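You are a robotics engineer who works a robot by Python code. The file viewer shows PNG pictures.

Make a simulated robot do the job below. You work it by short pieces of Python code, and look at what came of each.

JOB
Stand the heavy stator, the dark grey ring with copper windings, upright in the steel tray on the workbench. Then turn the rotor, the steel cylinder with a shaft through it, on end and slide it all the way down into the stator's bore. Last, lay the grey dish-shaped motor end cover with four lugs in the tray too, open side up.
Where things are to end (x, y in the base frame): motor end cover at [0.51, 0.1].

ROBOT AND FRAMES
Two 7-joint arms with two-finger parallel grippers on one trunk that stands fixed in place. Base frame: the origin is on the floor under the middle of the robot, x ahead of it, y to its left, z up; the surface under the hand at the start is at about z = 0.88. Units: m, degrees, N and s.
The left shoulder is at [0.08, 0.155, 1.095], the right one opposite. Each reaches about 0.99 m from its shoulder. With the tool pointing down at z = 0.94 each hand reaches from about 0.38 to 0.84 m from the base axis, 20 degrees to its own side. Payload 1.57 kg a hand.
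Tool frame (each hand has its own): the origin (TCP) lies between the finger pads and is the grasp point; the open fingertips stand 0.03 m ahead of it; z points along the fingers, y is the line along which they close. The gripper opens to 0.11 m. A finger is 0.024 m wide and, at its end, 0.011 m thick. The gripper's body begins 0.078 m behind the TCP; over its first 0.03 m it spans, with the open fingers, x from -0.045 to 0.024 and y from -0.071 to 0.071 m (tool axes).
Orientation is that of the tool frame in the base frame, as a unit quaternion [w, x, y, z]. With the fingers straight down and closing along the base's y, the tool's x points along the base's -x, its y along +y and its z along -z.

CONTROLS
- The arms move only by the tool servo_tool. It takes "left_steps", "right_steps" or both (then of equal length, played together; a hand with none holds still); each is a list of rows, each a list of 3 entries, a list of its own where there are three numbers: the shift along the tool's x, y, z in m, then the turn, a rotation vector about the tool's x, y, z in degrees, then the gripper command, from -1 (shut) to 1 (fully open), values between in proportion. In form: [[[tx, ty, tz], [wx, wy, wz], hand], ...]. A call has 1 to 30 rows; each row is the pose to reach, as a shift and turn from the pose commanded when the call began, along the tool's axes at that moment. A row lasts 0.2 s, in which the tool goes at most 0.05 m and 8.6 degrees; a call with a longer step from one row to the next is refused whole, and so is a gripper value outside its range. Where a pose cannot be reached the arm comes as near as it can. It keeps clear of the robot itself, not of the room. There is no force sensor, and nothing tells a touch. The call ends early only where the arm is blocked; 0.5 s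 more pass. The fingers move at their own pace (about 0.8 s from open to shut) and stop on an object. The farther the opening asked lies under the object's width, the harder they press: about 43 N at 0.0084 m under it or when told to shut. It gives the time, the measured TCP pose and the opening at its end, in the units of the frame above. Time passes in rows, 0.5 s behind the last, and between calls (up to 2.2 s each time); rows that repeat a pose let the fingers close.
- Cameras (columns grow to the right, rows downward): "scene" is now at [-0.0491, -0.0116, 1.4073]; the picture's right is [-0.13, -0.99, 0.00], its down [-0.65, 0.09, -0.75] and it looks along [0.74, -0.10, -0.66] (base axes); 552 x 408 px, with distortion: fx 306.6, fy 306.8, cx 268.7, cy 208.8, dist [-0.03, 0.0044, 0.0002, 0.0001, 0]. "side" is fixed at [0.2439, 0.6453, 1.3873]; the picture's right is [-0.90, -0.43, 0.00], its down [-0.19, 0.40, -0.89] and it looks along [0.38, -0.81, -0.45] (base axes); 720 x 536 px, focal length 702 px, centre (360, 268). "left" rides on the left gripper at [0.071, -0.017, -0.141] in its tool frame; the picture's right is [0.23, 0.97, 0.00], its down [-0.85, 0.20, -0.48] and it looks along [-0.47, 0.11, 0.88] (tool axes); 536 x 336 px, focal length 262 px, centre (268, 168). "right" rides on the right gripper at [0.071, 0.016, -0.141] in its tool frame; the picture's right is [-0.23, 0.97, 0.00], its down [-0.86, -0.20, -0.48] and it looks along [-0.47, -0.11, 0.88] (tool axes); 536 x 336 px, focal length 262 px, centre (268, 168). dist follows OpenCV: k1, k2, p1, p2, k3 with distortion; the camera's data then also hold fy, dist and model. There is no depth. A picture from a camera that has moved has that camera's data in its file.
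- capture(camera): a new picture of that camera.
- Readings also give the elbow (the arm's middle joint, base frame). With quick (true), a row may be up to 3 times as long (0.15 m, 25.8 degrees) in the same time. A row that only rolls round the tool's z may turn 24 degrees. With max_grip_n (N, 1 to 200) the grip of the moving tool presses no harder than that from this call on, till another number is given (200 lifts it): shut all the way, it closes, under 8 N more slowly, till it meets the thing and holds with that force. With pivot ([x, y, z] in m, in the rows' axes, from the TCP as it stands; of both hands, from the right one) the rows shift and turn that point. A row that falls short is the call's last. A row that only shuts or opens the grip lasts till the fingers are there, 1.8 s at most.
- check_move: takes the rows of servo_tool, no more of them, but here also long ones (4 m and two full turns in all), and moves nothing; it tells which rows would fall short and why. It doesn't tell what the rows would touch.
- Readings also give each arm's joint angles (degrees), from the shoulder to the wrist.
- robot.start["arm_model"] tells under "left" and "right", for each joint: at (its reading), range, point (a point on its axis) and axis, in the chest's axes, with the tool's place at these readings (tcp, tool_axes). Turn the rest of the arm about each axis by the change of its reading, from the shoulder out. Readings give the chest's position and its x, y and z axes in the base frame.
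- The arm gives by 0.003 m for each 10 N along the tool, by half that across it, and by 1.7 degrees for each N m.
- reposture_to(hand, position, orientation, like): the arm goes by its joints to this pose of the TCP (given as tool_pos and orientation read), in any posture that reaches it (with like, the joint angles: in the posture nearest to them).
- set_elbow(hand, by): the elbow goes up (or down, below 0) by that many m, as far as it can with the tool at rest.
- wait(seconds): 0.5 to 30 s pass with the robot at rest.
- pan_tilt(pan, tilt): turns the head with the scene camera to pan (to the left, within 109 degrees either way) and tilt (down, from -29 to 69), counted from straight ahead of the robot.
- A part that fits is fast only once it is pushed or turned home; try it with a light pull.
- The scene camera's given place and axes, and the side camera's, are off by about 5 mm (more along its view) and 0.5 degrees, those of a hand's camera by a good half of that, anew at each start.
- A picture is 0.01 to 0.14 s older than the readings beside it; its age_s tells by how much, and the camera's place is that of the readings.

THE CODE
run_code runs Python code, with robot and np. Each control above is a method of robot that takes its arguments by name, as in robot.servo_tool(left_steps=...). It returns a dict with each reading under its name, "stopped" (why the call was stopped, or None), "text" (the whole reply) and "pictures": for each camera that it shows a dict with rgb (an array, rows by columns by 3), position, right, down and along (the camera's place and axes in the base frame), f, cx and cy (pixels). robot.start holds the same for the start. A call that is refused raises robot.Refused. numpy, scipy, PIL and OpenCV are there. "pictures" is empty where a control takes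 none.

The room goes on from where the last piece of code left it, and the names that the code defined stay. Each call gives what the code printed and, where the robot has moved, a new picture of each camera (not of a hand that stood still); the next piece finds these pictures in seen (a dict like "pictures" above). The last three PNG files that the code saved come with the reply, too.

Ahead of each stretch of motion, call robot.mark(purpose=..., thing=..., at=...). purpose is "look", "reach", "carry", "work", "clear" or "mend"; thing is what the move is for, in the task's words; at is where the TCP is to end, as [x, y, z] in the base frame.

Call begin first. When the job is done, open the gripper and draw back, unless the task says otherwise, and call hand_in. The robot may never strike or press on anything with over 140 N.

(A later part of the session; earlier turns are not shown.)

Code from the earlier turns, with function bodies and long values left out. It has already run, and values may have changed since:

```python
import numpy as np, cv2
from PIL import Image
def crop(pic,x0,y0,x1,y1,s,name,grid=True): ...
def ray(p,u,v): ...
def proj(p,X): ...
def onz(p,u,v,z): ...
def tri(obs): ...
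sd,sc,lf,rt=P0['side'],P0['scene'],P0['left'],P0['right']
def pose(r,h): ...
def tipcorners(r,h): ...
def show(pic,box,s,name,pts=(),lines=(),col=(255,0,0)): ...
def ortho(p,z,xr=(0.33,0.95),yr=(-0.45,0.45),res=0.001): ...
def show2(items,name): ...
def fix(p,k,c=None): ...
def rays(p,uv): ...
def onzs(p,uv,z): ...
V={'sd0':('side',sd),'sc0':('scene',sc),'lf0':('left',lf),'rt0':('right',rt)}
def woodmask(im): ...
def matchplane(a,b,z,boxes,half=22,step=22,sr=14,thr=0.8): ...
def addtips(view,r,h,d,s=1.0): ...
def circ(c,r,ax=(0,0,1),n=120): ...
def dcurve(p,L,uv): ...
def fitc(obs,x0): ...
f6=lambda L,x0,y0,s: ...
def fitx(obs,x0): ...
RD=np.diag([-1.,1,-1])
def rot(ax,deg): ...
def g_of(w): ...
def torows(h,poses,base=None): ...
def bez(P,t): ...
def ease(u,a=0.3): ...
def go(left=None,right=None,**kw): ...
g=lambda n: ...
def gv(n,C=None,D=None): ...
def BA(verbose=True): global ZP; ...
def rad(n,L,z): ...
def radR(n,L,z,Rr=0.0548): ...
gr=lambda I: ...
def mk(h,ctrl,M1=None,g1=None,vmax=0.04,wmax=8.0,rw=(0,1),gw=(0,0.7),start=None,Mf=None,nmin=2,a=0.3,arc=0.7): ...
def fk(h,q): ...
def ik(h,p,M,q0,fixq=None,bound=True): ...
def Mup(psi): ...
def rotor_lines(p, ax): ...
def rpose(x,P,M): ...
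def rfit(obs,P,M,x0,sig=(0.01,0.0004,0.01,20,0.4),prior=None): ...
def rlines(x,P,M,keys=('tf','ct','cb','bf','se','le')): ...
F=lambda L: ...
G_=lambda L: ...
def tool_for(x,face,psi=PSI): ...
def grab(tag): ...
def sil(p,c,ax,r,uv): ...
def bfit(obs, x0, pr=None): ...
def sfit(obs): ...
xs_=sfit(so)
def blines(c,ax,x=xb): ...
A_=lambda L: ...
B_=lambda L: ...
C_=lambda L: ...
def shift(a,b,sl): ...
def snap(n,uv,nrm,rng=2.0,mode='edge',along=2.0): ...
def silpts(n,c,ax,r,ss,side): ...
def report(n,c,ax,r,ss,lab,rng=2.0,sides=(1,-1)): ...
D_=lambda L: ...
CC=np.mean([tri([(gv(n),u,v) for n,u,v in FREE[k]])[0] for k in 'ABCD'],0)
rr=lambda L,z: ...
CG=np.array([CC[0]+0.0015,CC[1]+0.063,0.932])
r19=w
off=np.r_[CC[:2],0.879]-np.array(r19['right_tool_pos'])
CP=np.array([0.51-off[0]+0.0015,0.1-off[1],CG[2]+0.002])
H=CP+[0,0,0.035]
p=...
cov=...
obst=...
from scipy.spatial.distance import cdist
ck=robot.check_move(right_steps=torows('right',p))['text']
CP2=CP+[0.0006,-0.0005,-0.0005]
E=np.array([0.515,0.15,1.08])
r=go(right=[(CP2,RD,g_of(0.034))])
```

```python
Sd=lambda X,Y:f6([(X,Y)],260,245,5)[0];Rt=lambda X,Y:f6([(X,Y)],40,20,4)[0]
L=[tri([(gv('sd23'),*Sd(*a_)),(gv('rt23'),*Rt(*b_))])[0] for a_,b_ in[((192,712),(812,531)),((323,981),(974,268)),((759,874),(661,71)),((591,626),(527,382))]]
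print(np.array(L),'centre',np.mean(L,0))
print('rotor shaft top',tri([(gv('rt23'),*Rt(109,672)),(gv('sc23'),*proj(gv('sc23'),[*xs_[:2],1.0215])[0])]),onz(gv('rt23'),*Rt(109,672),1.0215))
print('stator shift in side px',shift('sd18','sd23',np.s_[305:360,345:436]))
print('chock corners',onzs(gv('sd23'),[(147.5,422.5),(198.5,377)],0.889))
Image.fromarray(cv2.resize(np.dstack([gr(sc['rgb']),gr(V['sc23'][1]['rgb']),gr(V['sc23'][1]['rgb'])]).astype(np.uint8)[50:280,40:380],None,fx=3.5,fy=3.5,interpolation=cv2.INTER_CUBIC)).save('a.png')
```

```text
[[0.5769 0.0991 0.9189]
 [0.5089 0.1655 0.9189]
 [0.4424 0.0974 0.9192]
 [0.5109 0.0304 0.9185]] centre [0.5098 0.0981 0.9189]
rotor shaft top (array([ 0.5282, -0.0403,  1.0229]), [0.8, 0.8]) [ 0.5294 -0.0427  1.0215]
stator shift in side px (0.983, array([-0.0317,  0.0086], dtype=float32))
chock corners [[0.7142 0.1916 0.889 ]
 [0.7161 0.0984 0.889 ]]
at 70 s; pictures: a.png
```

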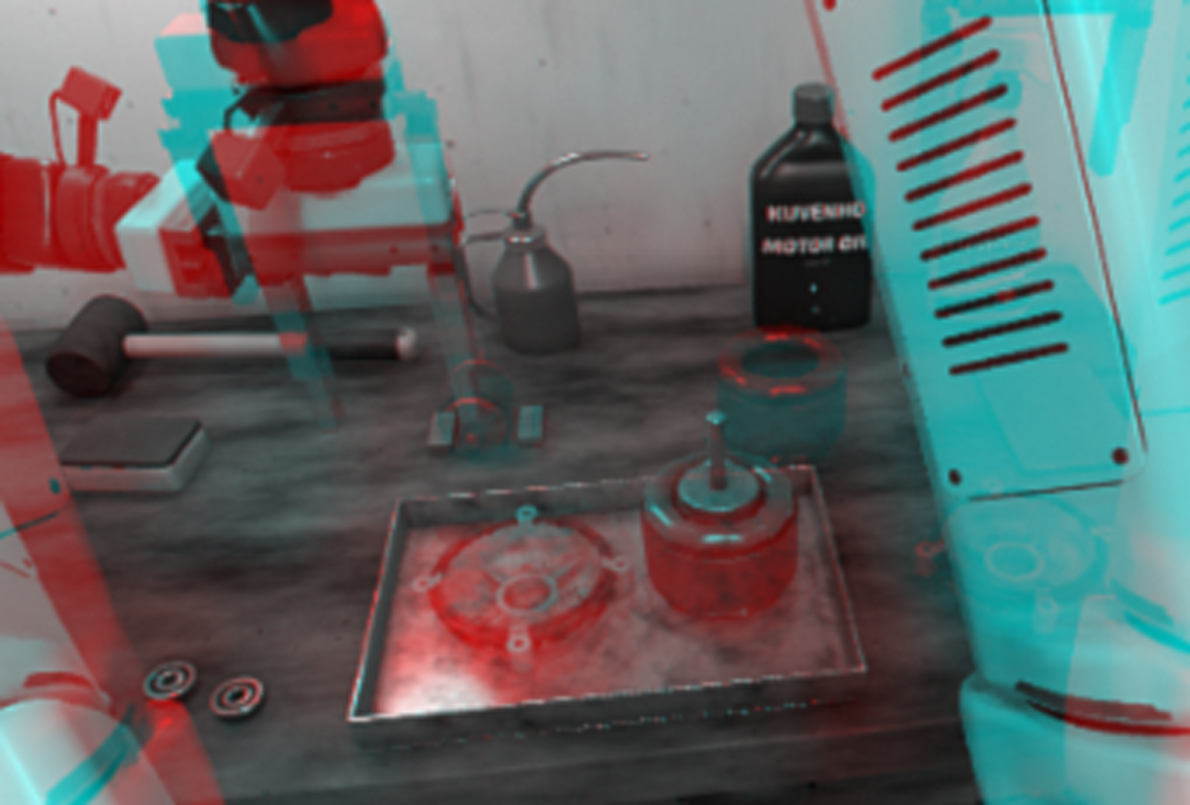

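Request:
hand_in()

```text
Handed in.
```

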